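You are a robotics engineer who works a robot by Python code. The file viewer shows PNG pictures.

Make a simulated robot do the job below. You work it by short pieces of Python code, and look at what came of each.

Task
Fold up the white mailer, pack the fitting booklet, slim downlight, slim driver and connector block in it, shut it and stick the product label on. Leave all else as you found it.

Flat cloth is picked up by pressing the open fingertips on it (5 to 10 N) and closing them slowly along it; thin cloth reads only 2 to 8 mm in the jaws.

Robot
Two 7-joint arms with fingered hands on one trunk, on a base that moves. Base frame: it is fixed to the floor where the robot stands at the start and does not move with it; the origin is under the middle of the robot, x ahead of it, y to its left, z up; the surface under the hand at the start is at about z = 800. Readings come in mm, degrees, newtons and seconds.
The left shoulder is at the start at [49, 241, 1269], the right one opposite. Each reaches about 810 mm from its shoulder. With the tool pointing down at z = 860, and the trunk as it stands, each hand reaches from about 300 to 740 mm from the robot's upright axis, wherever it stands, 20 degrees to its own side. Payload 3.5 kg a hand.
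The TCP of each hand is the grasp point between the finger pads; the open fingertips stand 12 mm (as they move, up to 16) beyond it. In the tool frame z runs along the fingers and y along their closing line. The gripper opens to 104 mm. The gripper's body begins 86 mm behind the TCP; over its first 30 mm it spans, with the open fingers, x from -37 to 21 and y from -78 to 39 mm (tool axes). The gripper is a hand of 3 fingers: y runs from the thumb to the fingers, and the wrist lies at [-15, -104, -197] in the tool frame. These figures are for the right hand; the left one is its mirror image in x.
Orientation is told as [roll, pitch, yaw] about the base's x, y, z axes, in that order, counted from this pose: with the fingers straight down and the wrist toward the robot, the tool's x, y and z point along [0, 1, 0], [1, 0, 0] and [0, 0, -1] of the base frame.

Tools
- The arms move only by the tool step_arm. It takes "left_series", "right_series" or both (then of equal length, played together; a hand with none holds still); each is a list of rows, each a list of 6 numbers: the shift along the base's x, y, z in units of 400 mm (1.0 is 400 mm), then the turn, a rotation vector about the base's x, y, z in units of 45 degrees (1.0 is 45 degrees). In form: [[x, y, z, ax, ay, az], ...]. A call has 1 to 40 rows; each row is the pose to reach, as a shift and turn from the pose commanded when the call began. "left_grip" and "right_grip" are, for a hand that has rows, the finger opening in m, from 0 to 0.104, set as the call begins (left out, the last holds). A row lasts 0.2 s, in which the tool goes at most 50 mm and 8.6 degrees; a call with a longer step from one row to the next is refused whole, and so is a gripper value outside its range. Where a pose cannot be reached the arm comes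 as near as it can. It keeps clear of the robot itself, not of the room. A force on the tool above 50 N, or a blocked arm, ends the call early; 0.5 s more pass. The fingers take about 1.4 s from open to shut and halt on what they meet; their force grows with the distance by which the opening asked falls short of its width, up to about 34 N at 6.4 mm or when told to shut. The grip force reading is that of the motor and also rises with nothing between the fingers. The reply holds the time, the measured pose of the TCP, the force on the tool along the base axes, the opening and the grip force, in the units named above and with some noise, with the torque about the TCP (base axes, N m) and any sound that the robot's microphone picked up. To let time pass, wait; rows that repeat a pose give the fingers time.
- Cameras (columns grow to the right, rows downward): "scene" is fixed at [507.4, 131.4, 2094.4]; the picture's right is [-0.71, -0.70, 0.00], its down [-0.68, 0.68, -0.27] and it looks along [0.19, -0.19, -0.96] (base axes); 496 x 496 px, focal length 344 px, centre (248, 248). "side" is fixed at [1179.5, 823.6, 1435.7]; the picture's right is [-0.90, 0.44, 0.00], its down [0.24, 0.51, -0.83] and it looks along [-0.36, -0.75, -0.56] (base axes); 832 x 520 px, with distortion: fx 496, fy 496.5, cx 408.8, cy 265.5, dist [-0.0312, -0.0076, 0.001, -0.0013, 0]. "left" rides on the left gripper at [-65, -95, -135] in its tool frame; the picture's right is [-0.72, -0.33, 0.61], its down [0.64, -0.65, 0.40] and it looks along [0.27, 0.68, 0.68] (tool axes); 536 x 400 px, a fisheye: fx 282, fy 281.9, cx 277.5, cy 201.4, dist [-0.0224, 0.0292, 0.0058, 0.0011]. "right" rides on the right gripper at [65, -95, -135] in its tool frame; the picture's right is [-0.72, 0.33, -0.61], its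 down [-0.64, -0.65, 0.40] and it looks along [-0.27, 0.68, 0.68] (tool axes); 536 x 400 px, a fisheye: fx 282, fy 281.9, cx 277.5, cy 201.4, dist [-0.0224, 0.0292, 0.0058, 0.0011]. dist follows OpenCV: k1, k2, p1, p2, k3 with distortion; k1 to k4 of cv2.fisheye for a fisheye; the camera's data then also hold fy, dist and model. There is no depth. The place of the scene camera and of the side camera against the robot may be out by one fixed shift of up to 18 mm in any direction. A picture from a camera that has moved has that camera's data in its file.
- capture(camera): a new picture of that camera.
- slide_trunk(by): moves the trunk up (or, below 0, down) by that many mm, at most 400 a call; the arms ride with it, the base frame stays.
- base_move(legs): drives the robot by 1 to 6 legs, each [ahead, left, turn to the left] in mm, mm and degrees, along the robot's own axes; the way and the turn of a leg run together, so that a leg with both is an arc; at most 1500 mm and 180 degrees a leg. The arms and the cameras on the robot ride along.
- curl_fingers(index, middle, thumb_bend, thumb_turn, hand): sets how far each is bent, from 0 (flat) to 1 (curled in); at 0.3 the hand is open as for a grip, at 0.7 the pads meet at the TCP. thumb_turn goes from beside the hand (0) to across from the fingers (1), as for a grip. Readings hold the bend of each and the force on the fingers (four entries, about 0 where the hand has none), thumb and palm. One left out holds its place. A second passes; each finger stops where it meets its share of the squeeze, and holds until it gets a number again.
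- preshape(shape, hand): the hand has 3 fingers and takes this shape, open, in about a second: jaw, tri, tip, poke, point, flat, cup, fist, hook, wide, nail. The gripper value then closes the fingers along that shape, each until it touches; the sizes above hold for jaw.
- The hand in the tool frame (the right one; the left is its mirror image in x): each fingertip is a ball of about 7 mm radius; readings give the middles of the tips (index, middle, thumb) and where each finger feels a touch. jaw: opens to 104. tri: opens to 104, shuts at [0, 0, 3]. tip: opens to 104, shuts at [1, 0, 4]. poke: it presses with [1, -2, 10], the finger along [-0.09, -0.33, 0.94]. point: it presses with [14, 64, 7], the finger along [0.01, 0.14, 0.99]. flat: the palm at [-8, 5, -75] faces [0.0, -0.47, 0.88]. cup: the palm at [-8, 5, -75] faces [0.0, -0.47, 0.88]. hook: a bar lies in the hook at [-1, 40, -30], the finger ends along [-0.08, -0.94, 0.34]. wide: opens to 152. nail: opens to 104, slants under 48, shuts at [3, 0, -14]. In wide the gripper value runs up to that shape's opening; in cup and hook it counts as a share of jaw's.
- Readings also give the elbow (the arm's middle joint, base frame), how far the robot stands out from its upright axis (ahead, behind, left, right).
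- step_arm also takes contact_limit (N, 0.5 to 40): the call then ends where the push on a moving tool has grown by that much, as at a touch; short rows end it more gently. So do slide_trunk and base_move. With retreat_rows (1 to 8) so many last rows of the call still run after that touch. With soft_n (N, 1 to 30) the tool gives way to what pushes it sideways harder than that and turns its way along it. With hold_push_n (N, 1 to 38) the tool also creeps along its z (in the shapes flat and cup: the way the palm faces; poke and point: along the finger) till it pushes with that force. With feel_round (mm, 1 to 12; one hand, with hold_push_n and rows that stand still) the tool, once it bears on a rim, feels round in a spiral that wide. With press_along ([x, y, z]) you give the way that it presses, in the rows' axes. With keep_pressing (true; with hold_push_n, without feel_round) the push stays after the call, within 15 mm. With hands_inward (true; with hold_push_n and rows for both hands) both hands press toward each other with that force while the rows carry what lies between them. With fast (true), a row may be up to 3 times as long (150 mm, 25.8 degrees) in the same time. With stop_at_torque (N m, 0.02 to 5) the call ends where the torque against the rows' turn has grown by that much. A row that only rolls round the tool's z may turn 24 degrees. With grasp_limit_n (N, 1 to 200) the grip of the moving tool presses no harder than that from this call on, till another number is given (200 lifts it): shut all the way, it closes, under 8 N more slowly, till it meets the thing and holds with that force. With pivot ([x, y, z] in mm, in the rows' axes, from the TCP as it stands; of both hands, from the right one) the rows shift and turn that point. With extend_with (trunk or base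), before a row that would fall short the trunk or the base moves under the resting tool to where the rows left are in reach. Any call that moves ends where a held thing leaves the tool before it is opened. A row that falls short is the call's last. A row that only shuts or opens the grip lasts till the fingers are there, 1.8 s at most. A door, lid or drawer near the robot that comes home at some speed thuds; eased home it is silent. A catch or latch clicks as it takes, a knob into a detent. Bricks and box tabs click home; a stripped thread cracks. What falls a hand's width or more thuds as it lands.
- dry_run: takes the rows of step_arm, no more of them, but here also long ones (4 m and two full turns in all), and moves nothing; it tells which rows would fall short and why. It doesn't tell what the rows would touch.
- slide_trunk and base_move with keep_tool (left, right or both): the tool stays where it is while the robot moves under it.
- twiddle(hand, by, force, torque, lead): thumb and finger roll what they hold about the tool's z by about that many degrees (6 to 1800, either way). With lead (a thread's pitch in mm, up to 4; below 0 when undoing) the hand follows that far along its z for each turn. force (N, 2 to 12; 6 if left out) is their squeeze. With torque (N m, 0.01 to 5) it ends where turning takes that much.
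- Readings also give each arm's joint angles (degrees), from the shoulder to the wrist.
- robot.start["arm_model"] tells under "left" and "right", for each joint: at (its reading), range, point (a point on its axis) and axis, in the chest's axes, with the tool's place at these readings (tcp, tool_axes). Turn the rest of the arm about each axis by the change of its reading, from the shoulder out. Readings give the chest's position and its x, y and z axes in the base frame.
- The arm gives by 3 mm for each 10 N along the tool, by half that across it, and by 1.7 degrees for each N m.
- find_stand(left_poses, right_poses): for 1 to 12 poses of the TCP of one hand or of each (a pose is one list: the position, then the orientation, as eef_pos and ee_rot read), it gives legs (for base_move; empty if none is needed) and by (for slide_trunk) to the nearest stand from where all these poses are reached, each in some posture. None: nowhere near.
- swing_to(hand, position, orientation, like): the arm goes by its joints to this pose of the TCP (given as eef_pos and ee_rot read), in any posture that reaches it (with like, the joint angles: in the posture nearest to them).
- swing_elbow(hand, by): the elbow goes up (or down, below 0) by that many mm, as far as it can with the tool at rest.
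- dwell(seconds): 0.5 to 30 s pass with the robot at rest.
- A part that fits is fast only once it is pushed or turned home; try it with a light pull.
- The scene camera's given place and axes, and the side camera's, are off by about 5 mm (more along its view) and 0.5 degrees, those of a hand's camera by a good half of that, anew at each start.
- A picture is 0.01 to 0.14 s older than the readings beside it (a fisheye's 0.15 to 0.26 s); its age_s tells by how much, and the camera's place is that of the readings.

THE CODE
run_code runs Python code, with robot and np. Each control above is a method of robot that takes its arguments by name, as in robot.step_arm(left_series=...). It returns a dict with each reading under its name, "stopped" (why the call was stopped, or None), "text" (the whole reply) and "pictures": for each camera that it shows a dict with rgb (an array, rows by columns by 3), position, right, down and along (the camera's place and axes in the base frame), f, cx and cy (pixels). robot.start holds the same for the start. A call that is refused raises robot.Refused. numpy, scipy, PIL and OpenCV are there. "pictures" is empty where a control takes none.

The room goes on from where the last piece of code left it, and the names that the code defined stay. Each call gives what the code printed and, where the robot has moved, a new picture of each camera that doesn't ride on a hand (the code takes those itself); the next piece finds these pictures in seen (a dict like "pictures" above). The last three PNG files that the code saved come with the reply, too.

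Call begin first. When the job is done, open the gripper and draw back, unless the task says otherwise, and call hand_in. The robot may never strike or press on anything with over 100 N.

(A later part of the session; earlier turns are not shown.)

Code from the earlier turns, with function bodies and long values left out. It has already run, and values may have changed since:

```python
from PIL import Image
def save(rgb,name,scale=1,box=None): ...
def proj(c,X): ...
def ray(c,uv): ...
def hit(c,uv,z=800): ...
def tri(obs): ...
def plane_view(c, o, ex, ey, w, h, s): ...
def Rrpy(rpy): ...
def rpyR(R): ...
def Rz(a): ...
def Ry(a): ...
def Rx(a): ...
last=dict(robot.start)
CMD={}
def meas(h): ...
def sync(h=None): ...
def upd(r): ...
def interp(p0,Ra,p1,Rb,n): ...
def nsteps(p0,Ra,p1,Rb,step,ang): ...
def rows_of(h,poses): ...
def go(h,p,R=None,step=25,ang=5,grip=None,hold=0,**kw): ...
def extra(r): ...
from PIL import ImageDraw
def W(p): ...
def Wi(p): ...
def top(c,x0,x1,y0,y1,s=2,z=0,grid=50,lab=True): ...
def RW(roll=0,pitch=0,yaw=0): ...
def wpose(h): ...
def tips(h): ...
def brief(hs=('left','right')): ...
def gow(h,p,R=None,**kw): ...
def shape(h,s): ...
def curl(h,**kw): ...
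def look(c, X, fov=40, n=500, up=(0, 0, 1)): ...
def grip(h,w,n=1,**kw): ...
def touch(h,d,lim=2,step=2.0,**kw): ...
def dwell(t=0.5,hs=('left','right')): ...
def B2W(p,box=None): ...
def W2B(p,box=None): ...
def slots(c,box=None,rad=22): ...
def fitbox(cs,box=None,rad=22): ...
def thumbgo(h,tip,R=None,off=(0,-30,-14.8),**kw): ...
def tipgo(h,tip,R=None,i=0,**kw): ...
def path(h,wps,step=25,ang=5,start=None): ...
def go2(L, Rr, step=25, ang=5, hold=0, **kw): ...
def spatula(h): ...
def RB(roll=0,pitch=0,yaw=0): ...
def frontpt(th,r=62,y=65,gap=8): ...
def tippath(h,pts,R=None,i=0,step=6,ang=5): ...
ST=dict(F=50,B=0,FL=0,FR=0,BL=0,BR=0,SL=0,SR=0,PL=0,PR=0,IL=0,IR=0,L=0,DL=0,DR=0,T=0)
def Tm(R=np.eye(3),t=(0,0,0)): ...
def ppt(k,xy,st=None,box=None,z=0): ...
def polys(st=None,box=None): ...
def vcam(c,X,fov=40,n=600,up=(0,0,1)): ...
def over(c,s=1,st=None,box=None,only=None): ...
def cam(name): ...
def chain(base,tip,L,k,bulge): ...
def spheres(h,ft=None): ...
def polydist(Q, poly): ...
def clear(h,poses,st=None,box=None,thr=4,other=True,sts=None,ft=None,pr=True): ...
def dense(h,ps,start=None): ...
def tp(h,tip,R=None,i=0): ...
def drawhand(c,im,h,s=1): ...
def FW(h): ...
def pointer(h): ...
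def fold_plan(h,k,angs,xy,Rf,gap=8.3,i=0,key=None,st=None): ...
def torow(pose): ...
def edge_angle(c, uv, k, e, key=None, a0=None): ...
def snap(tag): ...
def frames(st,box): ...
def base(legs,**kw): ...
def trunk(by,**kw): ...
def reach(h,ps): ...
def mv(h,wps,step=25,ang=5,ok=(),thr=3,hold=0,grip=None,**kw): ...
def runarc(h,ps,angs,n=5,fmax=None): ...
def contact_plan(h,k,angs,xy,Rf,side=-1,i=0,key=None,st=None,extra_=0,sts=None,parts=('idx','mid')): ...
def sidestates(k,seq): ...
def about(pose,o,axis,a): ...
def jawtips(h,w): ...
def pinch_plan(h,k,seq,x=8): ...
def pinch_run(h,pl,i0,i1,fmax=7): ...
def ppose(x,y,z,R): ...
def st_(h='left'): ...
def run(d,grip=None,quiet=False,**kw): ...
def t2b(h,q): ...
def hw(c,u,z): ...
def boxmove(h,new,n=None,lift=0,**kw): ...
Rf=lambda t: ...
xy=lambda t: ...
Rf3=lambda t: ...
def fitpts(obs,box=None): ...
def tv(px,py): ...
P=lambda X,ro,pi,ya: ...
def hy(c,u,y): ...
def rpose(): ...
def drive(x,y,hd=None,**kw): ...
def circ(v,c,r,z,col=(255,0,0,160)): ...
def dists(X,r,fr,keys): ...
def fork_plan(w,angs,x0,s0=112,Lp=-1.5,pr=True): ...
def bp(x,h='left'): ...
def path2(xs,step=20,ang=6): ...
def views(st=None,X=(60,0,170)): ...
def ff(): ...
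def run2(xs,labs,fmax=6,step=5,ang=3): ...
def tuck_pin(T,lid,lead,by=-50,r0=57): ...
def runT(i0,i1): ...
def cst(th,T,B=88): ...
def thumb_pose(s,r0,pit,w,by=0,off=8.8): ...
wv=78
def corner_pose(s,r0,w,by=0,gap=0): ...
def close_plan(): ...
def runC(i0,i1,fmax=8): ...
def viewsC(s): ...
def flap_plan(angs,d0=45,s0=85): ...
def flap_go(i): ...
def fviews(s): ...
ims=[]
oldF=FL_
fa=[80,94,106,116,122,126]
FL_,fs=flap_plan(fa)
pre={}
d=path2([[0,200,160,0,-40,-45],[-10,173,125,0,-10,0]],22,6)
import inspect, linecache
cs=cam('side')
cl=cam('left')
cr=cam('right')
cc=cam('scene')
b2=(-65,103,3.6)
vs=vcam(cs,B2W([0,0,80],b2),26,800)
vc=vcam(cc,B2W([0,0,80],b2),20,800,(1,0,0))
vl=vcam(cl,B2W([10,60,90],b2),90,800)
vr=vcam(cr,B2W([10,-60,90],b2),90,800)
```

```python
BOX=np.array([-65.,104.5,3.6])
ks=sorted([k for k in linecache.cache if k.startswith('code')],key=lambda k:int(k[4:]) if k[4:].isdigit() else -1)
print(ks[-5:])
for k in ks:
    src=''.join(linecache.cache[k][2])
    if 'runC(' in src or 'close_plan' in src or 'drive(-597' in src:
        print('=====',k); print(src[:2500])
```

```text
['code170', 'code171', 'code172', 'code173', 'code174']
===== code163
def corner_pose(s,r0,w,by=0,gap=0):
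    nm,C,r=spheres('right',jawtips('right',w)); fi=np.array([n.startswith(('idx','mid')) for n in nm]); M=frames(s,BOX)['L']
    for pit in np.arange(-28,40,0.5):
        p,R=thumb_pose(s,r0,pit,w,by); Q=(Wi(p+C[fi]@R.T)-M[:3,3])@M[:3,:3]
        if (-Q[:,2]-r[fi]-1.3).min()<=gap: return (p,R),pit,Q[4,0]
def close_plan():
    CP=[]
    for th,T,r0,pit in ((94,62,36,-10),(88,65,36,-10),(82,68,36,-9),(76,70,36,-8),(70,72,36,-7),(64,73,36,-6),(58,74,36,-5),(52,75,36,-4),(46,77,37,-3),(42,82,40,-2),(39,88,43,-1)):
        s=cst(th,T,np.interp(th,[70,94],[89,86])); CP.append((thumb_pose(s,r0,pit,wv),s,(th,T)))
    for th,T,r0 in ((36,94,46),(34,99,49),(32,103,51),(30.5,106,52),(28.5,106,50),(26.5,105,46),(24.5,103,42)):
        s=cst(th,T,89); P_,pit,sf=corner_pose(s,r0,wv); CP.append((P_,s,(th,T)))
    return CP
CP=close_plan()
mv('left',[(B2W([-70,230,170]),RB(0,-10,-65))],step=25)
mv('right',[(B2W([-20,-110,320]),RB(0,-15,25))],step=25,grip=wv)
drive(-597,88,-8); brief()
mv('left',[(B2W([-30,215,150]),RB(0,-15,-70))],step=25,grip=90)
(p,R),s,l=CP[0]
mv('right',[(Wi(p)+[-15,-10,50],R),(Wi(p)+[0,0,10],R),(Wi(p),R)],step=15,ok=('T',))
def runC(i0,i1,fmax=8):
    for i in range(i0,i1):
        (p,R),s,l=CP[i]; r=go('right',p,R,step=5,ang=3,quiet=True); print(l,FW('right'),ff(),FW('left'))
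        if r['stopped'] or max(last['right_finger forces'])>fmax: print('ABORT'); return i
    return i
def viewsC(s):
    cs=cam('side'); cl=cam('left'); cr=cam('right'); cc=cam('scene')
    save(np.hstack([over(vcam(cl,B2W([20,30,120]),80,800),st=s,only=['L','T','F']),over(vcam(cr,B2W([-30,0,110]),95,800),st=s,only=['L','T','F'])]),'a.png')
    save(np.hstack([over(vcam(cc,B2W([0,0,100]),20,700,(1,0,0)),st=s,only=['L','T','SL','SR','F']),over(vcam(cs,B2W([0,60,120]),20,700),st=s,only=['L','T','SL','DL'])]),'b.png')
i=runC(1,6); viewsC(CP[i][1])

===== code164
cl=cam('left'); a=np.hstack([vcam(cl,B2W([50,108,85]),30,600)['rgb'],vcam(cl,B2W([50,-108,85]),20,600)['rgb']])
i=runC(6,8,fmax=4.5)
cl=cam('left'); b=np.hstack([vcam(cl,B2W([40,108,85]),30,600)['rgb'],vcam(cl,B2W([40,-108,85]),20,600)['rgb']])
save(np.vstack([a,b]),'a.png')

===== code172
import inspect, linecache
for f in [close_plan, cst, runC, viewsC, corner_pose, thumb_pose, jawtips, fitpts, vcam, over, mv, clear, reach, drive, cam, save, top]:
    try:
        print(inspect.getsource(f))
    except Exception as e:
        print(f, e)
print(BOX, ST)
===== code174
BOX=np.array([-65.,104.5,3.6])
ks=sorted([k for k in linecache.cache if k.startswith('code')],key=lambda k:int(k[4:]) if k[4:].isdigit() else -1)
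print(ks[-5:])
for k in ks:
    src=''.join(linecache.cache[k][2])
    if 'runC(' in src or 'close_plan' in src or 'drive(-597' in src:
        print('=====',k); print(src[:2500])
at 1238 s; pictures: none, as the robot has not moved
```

```python
def cst(th,T,B=88): return dict(ST,B=B,L=180-th-B,T=T,DL=92,DR=92)
ST.update(B=87,L=11,T=63,DL=92,DR=92)
CP=close_plan()
mv('left',[(B2W([-70,230,170]),RB(0,-10,-65))],step=25)
mv('right',[(B2W([-40,-200,260]),RB(0,-12,10)),(B2W([-40,-130,335]),RB(0,-15,25))],step=25,grip=wv)
drive(-584,92,-8); brief()
print(rpose())
for (p,R),s,l in CP: print(l,W2B(Wi(p)).round(1))
```

```text
left [-150.3, 329.6, 170.8] [0.2, -10.4, -61.5] F [-0.3, -0.1, -0.8] w 0.0 ff [0.0, 0.1, 0.1, 0.1, 0.0, 0.0] tips [[-153.1, 323.4, 167.3], [-141.3, 334.6, 168.6], [-150.7, 332.2, 167.9]]
  right [-94.2, -28.6, 335.1] [-0.1, -14.9, 28.6] F [0.4, 0.1, 0.3] w 76.8 ff [0.0, 0.0, 0.0, 0.0, 0.0, 0.0] tips [[-56.9, -1.6, 342.6], [-48.6, -16.7, 342.8], [-133.2, -49.7, 319.9]]
base [-583.9   95.8    0. ] -8.0
  left [-110.7, 254.5, 171.3] [0.1, -10.3, -73.3] F [-0.5, 0.5, 0.5] w 0.0 ff [0.1, 0.0, 0.0, 0.1, 0.1, 0.0] tips [[-114.7, 249.0, 167.8], [-100.9, 257.6, 169.1], [-110.6, 257.1, 168.4]]
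  right [-129.6, -107.4, 333.3] [-0.1, -14.8, 16.4] F [-0.7, -0.3, 0.3] w 76.8 ff [0.0, 0.0, 0.0, 0.1, 0.0, 0.0] tips [[-87.5, -88.9, 340.7], [-82.6, -105.4, 340.9], [-172.3, -119.8, 318.2]]
[-583.91692965   95.76890531   -8.        ]
(94, 62) [112.8   0.  266. ]
(88, 65) [ 92.3   0.  261.9]
(82, 68) [ 72.7   0.  254.9]
(76, 70) [ 54.3   0.  246.4]
(70, 72) [ 37.1   0.  236. ]
(64, 73) [ 22.1   0.  224.6]
(58, 74) [  8.4   0.  211.6]
(52, 75) [ -3.9   0.  197.3]
(46, 77) [-15.3   0.  180.6]
(42, 82) [-22.5   0.  164.8]
(39, 88) [-26.1  -0.  150.3]
(36, 94) [-27.9   0.  136. ]
(34, 99) [-28.1   0.  129.1]
(32, 103) [-27.7   0.  122.9]
(30.5, 106) [-26.7   0.  118.4]
(28.5, 106) [-27.3   0.  115.4]
(26.5, 105) [-27.9   0.  113.6]
(24.5, 103) [-29.2   0.  112. ]
at 1246 s; pictures: scene, side
```

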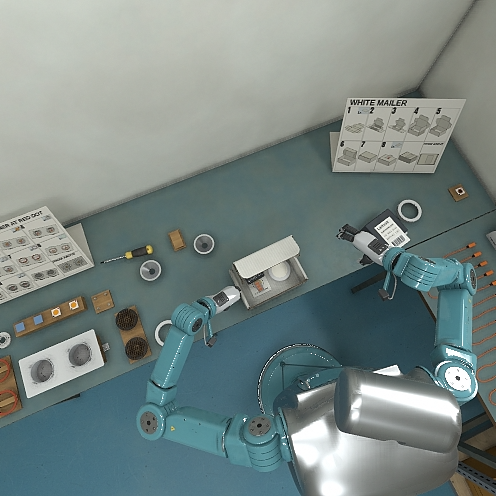

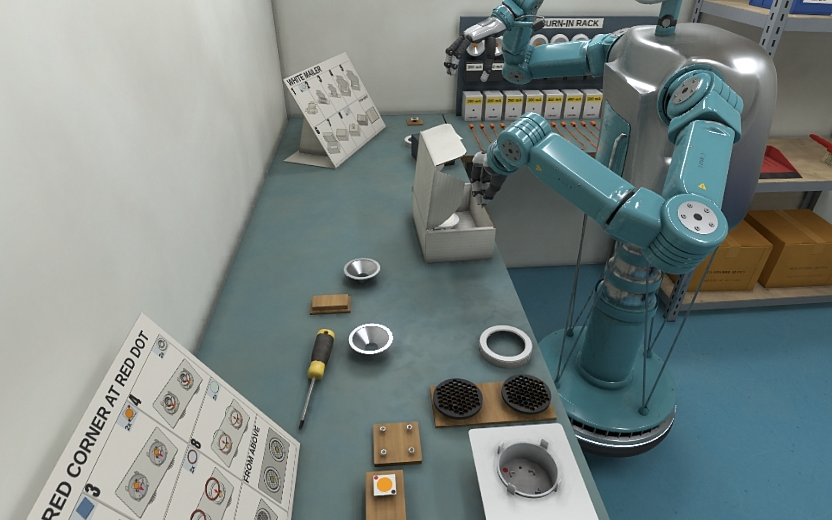

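```python
mv('left',[(B2W([-30,215,150]),RB(0,-15,-70))],step=25,grip=90)
(p,R),s,l=CP[2]
mv('right',[(Wi(p)+[-25,-40,65],R),(Wi(p)+[0,0,30],R),(Wi(p)+[0,0,8],R)],step=20,ok=('T',))
print(FW('right'))
i=runC(2,6); viewsC(CP[i][1])
```

```text
left [-107.3, 316.1, 150.9] [-0.1, -14.8, -66.7] F [0.4, -0.0, -0.5] w 91.3 ff [0.0, 0.0, 0.0, 0.1, 0.0, 0.0] tips [[-92.8, 266.1, 160.7], [-76.3, 273.2, 160.4], [-127.0, 362.8, 134.5]]
  right [8.9, 108.2, 264.8] [0.1, -9.1, 3.5] F [-0.0, 0.6, 0.0] w 76.8 ff [0.0, 0.0, 0.0, 0.0, 0.0, 0.0] tips [[54.5, 116.8, 267.6], [55.7, 99.6, 267.8], [-36.8, 105.5, 254.1]]
[-0.   0.6  0. ]
(82, 68) [-1.8 -0.6  0.3] l[0.0, 0.1, 0.1] r[0.0, 0.0, 0.5] [ 0.1  0.2 -0.5]
(76, 70) [-0.2 -0.5  1. ] l[0.0, 0.0, 0.0] r[0.1, 0.1, 0.7] [0.9 0.1 0.1]
(70, 72) [0.3 0.6 1.3] l[0.0, 0.0, 0.0] r[0.0, 0.0, 1.1] [ 1.1  0.1 -0.4]
(64, 73) [ 0.8 -0.   2. ] l[0.1, 0.1, 0.0] r[0.0, 0.1, 1.4] [ 0.4  0.1 -0.3]
at 1256 s; pictures: scene, side, a.png, b.png
```

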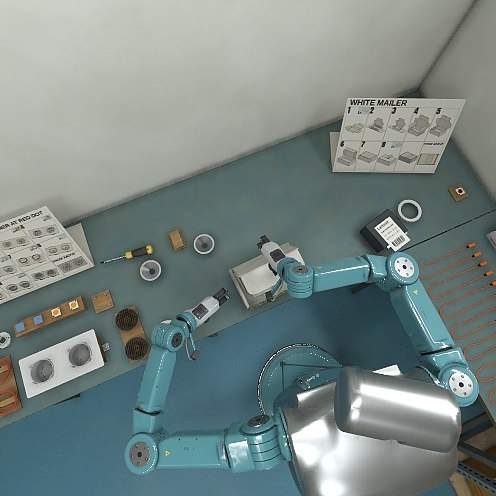

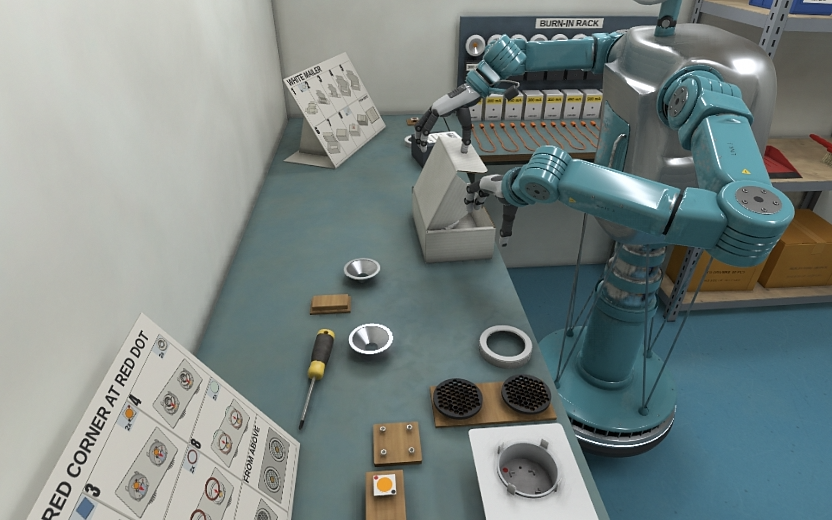

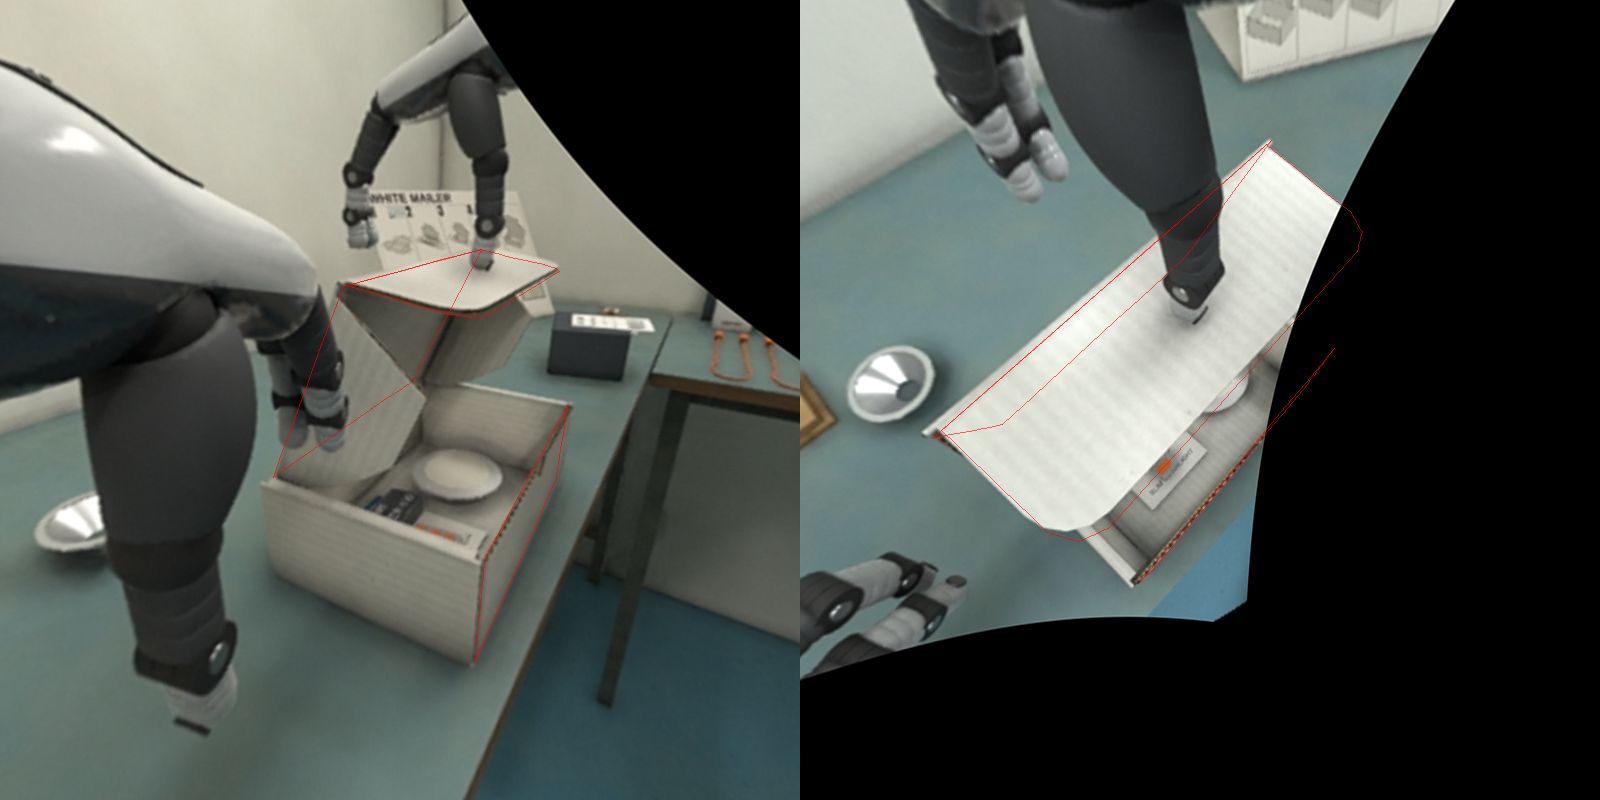

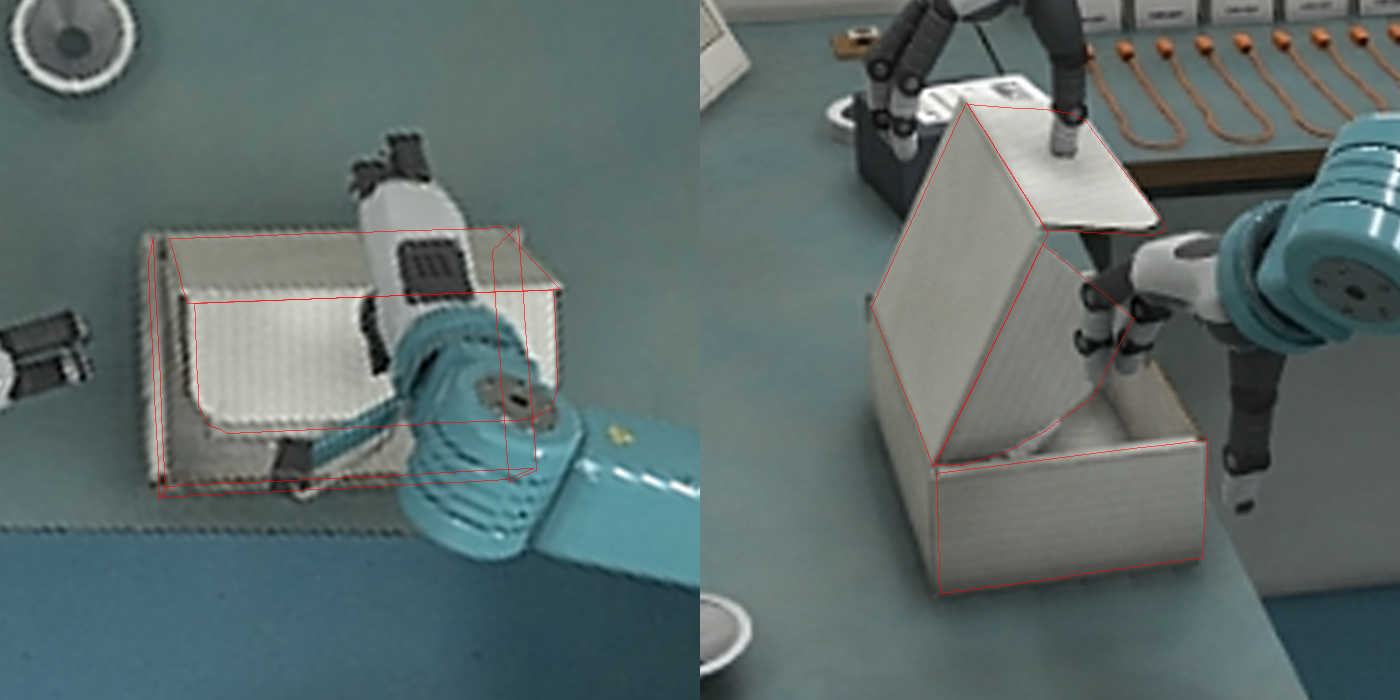

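```python
i=runC(6,8,fmax=4.5)
viewsC(CP[i][1])
cl=cam('left'); b=np.hstack([vcam(cl,B2W([40,108,85]),30,600)['rgb'],vcam(cl,B2W([40,-108,85]),20,600)['rgb']])
save(b,'c.png')
```

```text
(58, 74) [ 0.5 -0.4  2.1] l[0.0, 0.0, 0.0] r[0.1, 0.0, 1.7] [ 0.4 -0.7  0.3]
(52, 75) [0.  0.8 2. ] l[0.1, 0.0, 0.1] r[0.0, 0.0, 1.8] [-0.1  0.2  0.7]
at 1258 s; pictures: scene, side, a.png, b.png, c.png
```

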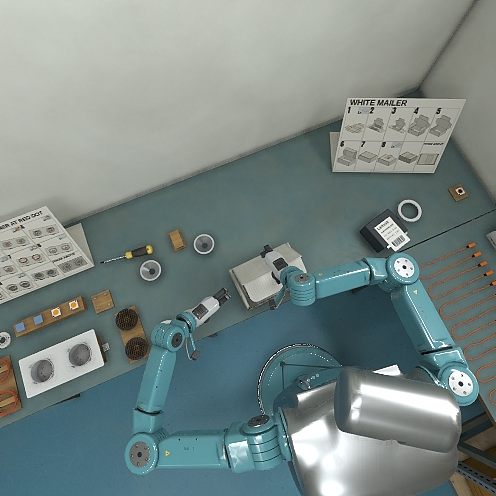

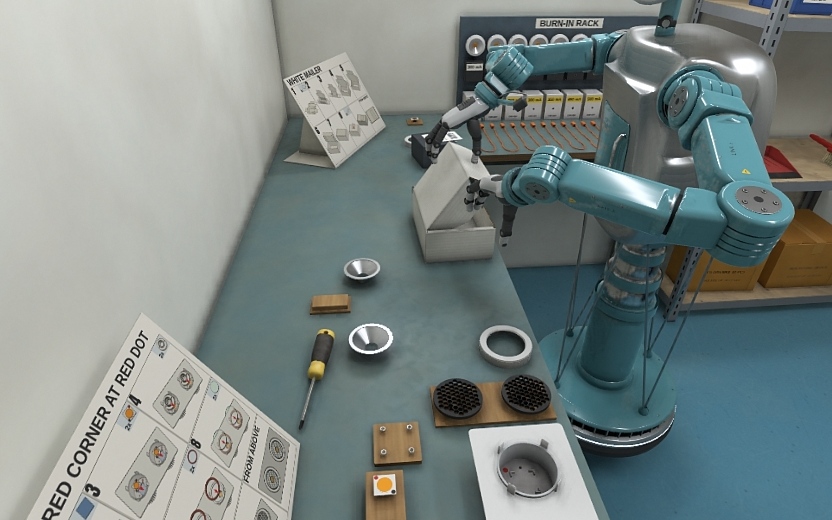

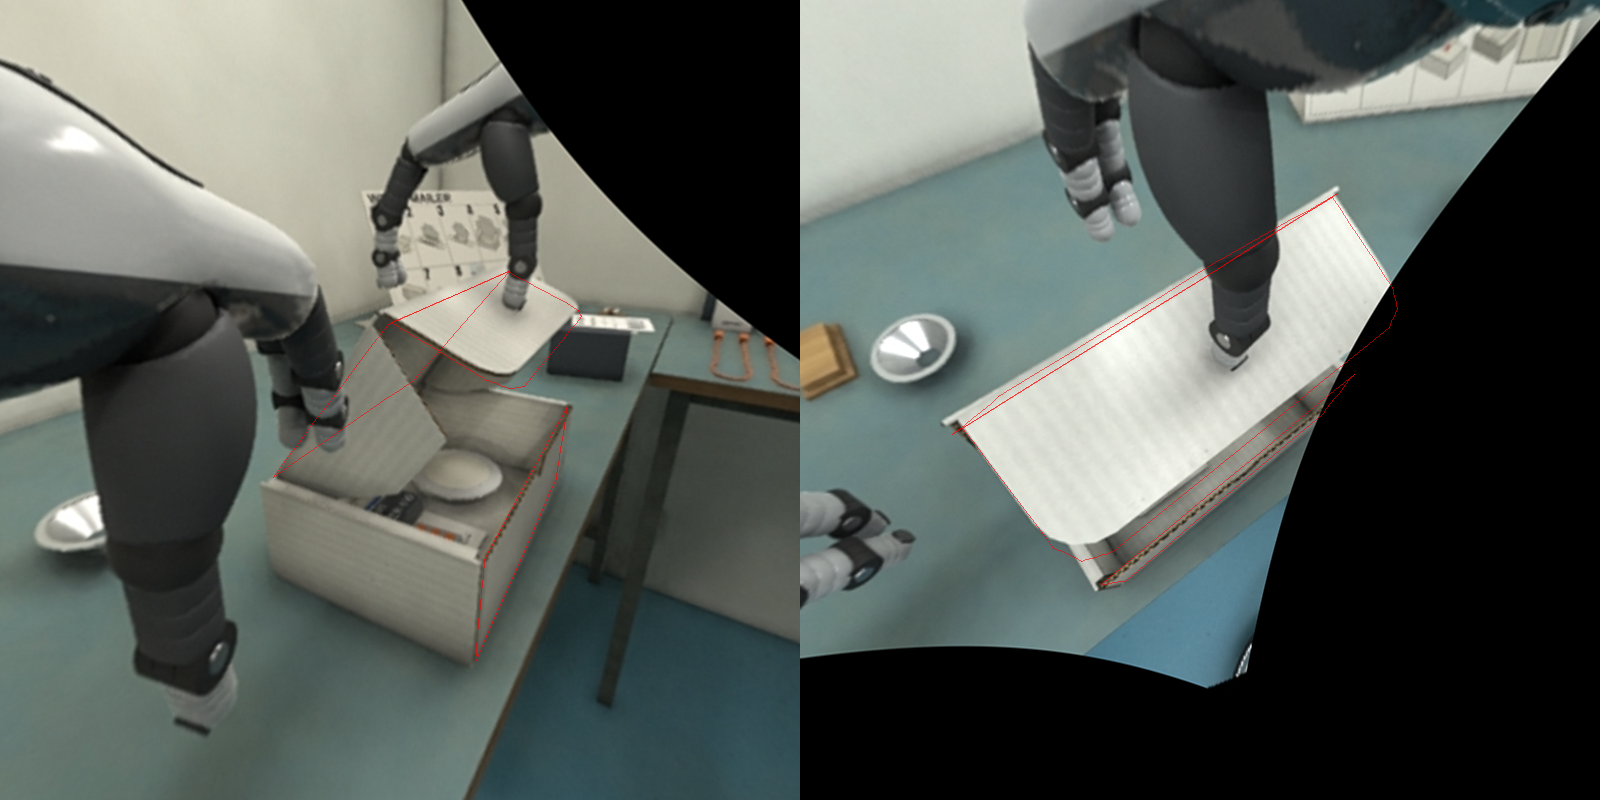

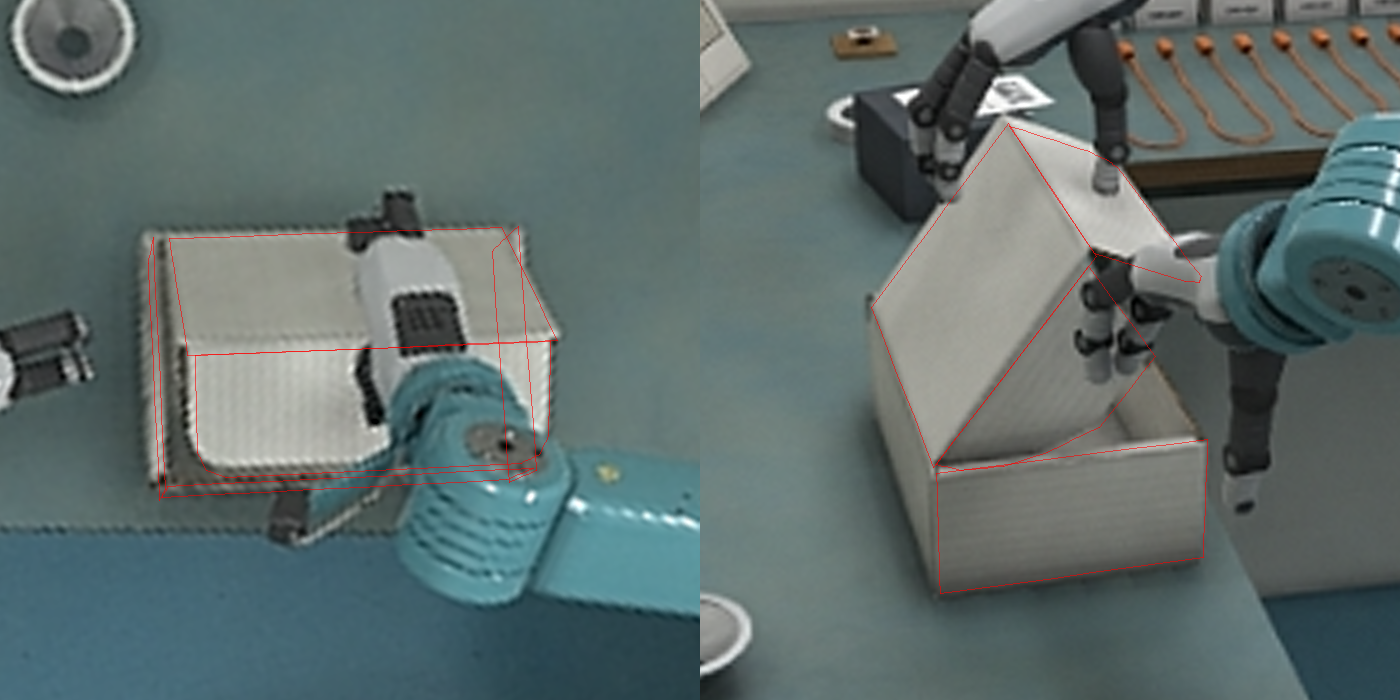

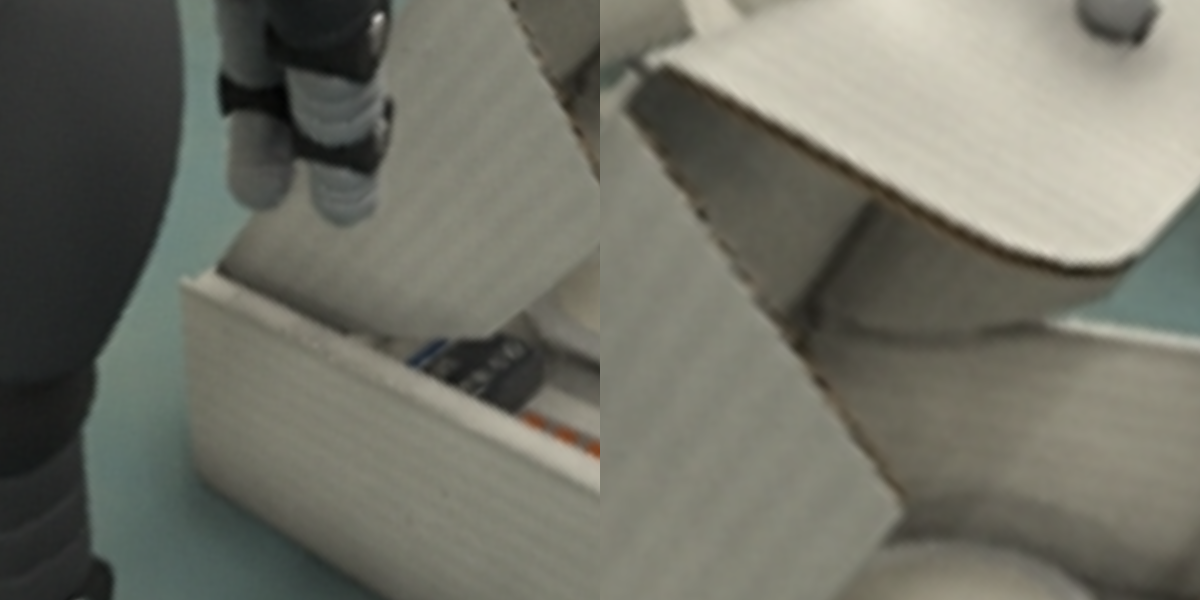

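```python
ST.update(cst(54,73,89))
nm,C,r=spheres('left')
for yaw in (-90,-93,-96):
  for roll in (-8,0,8):
    R=RB(roll,0,yaw); p=W(B2W([92,30,58])); X=np.array([W2B(q) for q in Wi(p+C@R.T)])
    d=X[:,0]-r; low=X[:,2]<85
    fi=np.array([n.startswith(('idx','mid')) for n in nm]); ti=np.array([n.startswith('th') for n in nm])
    print(yaw,roll,'fingers',d[fi&low].min().round(1),'thumb',d[ti&low].min().round(1),'cam',W2B(Wi(p+R@[-65,-95,-135])).round(0),'wrist',W2B(Wi(p+R@[15,-104,-197])).round(0))
print(nm)
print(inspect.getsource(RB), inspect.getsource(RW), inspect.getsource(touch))
```

```text
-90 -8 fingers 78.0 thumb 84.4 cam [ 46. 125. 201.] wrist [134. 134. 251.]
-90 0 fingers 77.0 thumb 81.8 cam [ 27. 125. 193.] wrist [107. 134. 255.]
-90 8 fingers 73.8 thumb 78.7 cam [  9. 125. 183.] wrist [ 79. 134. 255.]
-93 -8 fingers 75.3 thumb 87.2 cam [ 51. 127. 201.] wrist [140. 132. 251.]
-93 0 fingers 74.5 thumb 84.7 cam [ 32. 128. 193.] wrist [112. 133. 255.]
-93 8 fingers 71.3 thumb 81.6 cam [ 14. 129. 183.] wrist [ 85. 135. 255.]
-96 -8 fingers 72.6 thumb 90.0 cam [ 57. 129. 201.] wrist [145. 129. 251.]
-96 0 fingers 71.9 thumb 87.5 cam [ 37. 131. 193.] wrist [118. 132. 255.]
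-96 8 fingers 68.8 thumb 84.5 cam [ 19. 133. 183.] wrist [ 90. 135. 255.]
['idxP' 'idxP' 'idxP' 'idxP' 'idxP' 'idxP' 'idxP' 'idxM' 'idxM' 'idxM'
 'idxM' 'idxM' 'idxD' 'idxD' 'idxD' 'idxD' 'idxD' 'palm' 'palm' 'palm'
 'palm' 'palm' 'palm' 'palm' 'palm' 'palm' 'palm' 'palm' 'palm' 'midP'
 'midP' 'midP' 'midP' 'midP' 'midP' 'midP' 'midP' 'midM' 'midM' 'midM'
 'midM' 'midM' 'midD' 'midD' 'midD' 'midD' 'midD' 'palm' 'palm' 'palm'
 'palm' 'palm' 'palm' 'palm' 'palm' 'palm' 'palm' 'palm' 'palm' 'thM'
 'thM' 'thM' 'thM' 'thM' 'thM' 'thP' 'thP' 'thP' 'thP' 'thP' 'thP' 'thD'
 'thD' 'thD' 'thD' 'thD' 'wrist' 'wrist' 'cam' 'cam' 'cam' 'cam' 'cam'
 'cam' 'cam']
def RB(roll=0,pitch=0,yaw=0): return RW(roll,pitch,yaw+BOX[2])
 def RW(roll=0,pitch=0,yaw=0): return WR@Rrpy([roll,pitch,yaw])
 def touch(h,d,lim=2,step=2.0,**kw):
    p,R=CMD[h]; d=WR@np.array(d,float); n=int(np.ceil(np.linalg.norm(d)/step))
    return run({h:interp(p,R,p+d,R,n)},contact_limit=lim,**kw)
at 1258 s; pictures: none, as the robot has not moved
```

```python
Rb=RB(-8,0,-86.5)
mv('left',[(B2W([60,220,150]),RB(-4,-8,-80)),(B2W([115,130,130]),Rb),(B2W([115,35,100]),Rb),(B2W([102,30,60]),Rb)],step=22)
print(FW('left'),FW('right'),ff())
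for x in np.arange(98,85,-1.5):
    r=go('left',W(B2W([x,30,60])),Rb,step=3,quiet=True)
    print(x,FW('left'),ff())
    if max(last['left_finger forces'])>0.35: break
cs=cam('side'); cl=cam('left'); cr=cam('right'); cc=cam('scene')
save(np.hstack([vcam(cs,B2W([30,30,100]),22,800)['rgb'],vcam(cl,B2W([60,20,80]),80,800)['rgb']]),'a.png')
```

```text
left [34.3, 140.2, 62.8] [-7.9, 0.1, -83.0] F [0.1, 0.4, -0.6] w 91.3 ff [0.0, 0.0, 0.0, 0.0, 0.0, 0.0] tips [[33.9, 87.2, 59.9], [51.5, 89.5, 57.2], [27.8, 193.0, 60.0]]
[ 0.1  0.4 -0.6] [0.4 0.3 0.8] l[0.0, 0.0, 0.0] r[0.1, 0.1, 1.6]
98.0 [ 0.8 -0.1 -0.7] l[0.1, 0.0, 0.0] r[0.1, 0.1, 1.4]
96.5 [ 0.6 -0.2 -0.1] l[0.0, 0.0, 0.1] r[0.0, 0.1, 1.6]
95.0 [-0.2 -0.2 -0.9] l[0.0, 0.0, 0.0] r[0.0, 0.0, 1.5]
93.5 [-0.3 -0.3  0.7] l[0.1, 0.0, 0.0] r[0.0, 0.0, 1.5]
92.0 [-0.4  0.1  0.5] l[0.0, 0.0, 0.1] r[0.0, 0.0, 1.4]
90.5 [ 0.4 -0.3  0.1] l[0.1, 0.0, 0.0] r[0.1, 0.1, 1.6]
89.0 [0.2 0.1 1.1] l[0.0, 0.0, 0.0] r[0.0, 0.1, 1.6]
87.5 [ 0.3  1.1 -0.2] l[0.0, 0.1, 0.0] r[0.1, 0.0, 1.5]
86.0 [ 0.6 -0.3 -0.4] l[0.1, 0.0, 0.7] r[0.0, 0.0, 1.6]
at 1267 s; pictures: scene, side, a.png
```

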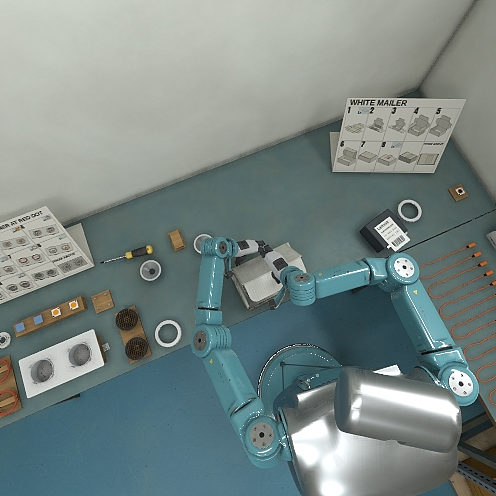

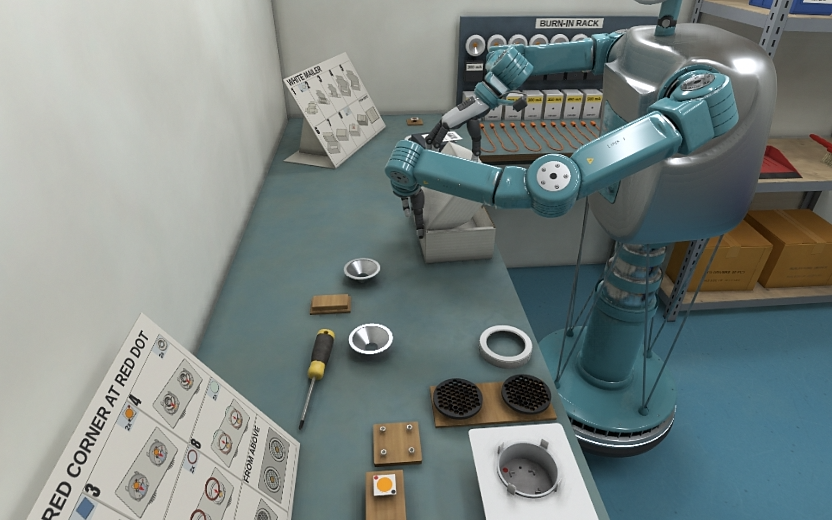

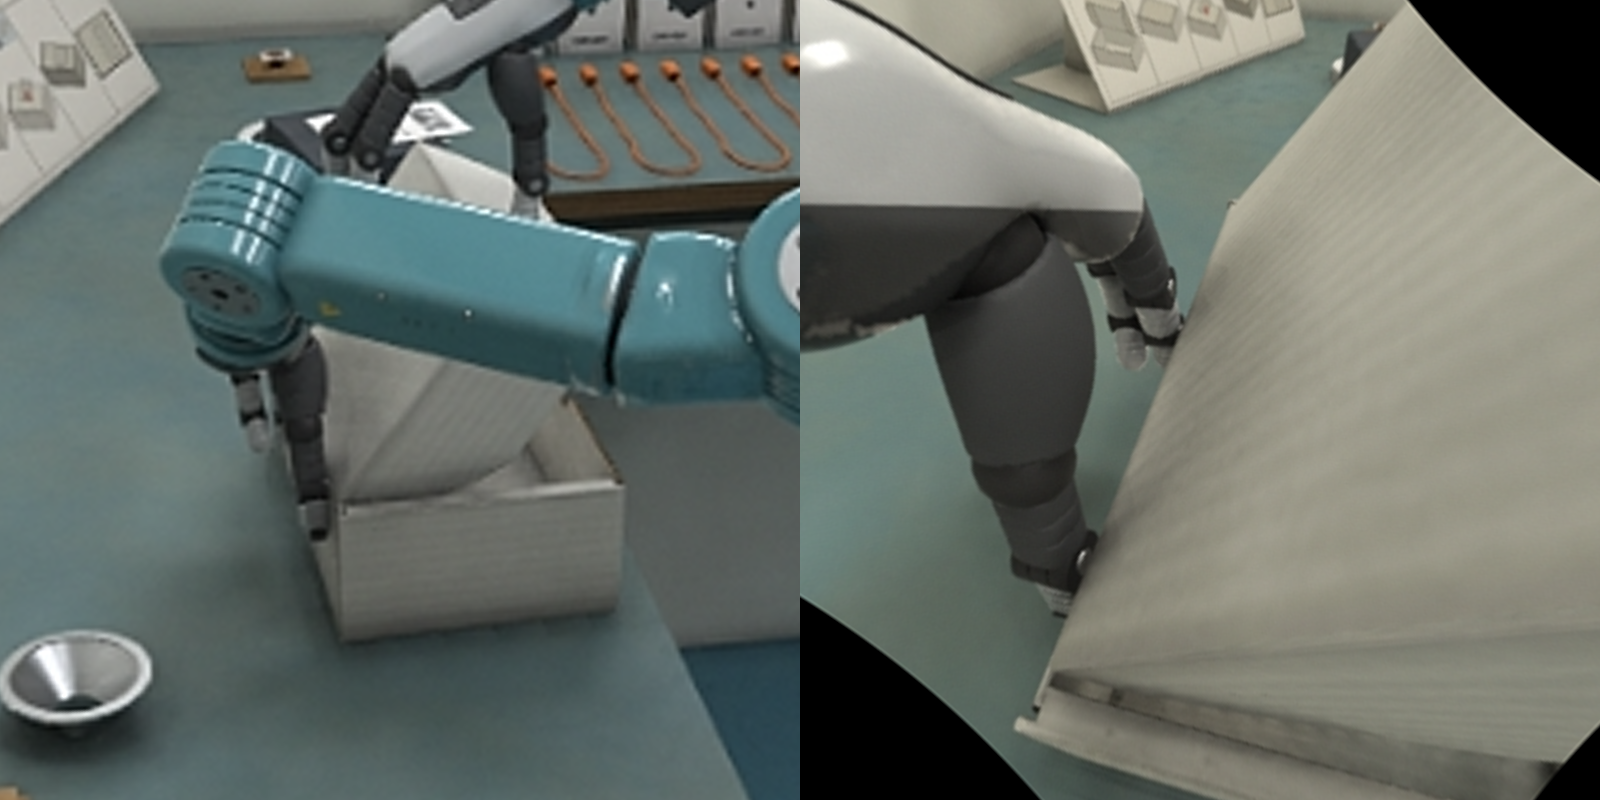

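```python
def viewsD(s):
    cs=cam('side'); cl=cam('left'); cr=cam('right')
    a=np.hstack([over(vcam(cl,B2W([-30,70,100]),75,800),st=s,only=['L','T','F']),over(vcam(cr,B2W([-70,30,95]),80,800),st=s,only=['L','T','F'])])
    save(a,'a.png')
    v=vcam(cs,B2W([-30,70,100]),12,700)
    save(np.hstack([v['rgb'],over(v,st=s,only=['L','T','SL','DL','F'])]),'b.png')
i=runC(8,11,fmax=5); viewsD(CP[i][1]); print(last['left_elbow'] if 'left_elbow' in last else [k for k in last.keys()])
```

```text
(46, 77) [-1.3  0.2  2.6] l[0.0, 0.1, 1.0] r[0.0, 0.1, 2.1] [ 1.4 -0.2 -0.4]
(42, 82) [-1.1  0.7  1.6] l[0.0, 0.1, 1.2] r[0.0, 0.0, 1.9] [ 0.7 -0.7  0.3]
(39, 88) [-1.8 -0.5  3.1] l[0.1, 0.0, 1.1] r[0.0, 0.0, 3.0] [ 1.4  0.6 -0.1]
[581.0, 195.5, 1046.3]
at 1271 s; pictures: scene, side, a.png, b.png
```

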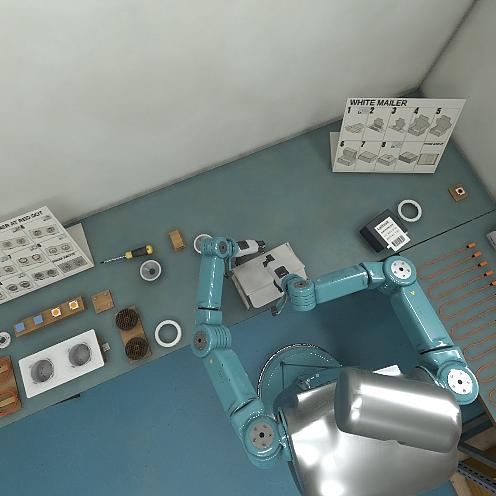

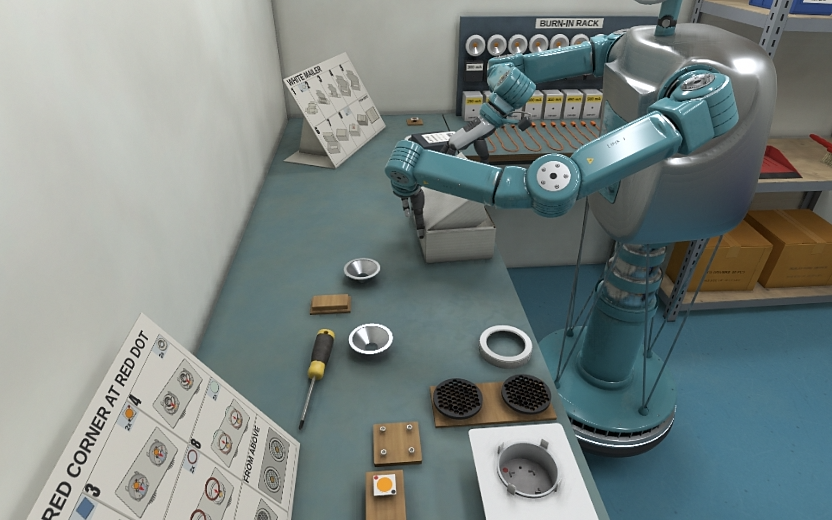

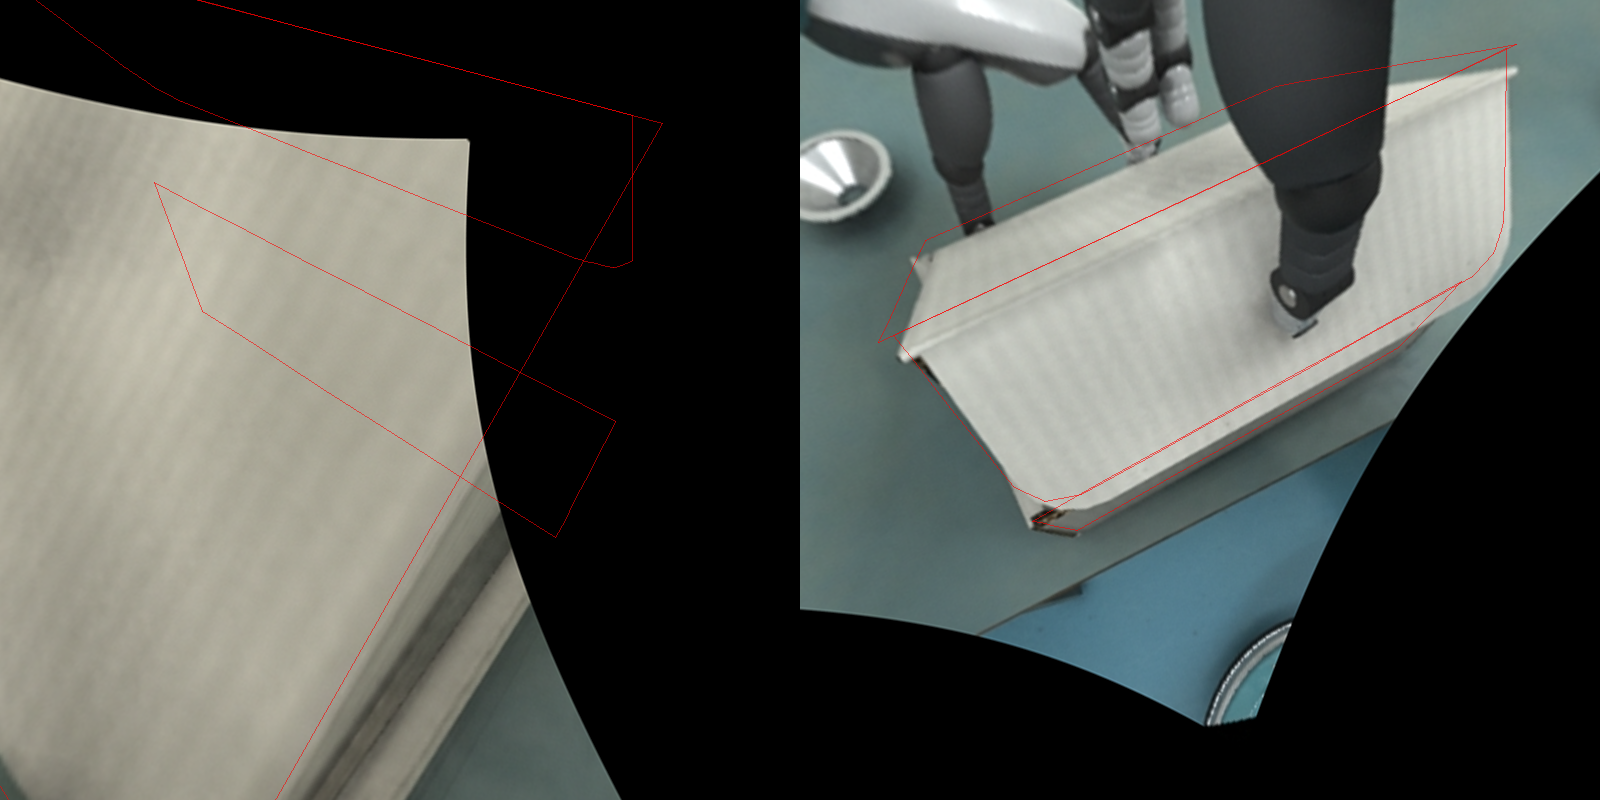

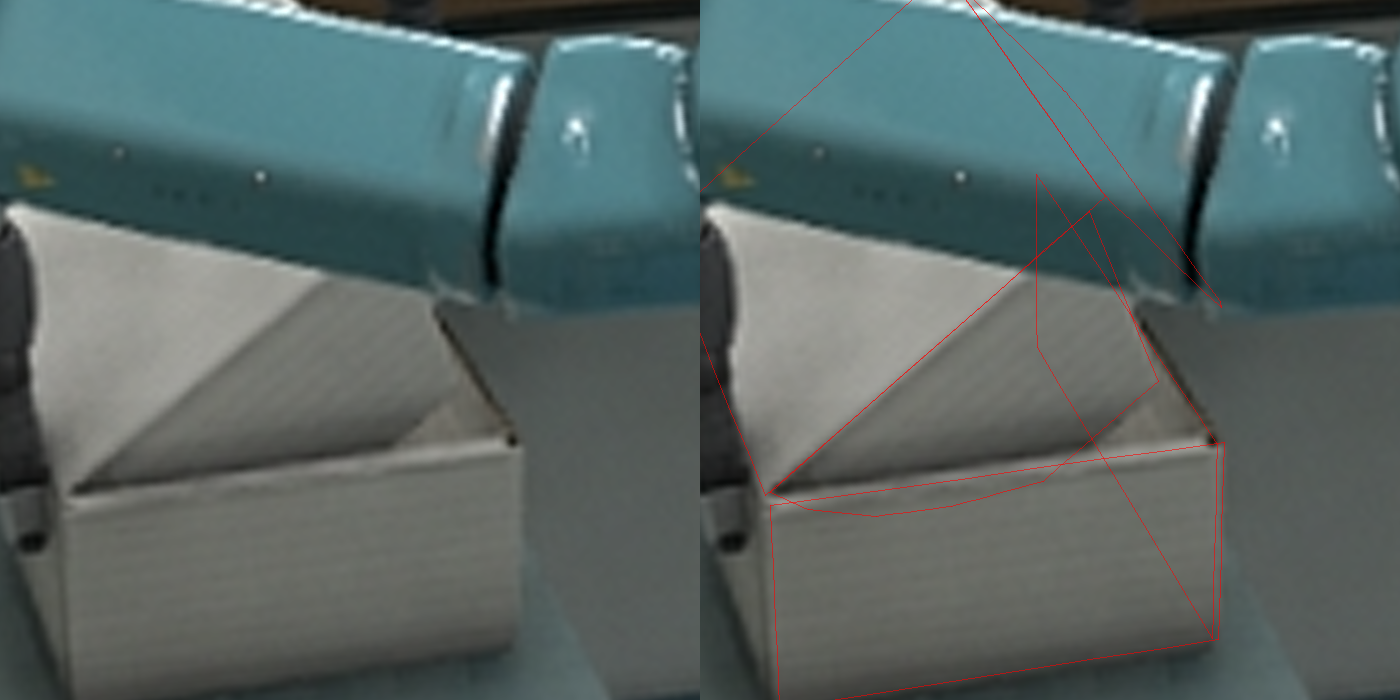

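```python
def still(h='right',n=3): run({h:[CMD[h]]*n})
r=robot.dwell(seconds=0.6); upd(r)
viewsD(CP[i][1]); print(FW('right'),ff(),FW('left')); print(W2B(Wi(meas('right')[0])),W2B(Wi(CMD['right'][0])))
```

```text
[-1.8  0.4  2.3] l[0.1, 0.0, 1.2] r[0.1, 0.0, 3.0] [ 0.8  0.2 -0.6]
[-27.57386535  -0.53908145 151.2       ] [-2.61273860e+01 -1.29303894e-14  1.50332135e+02]
at 1271 s; pictures: scene, side, a.png, b.png
```

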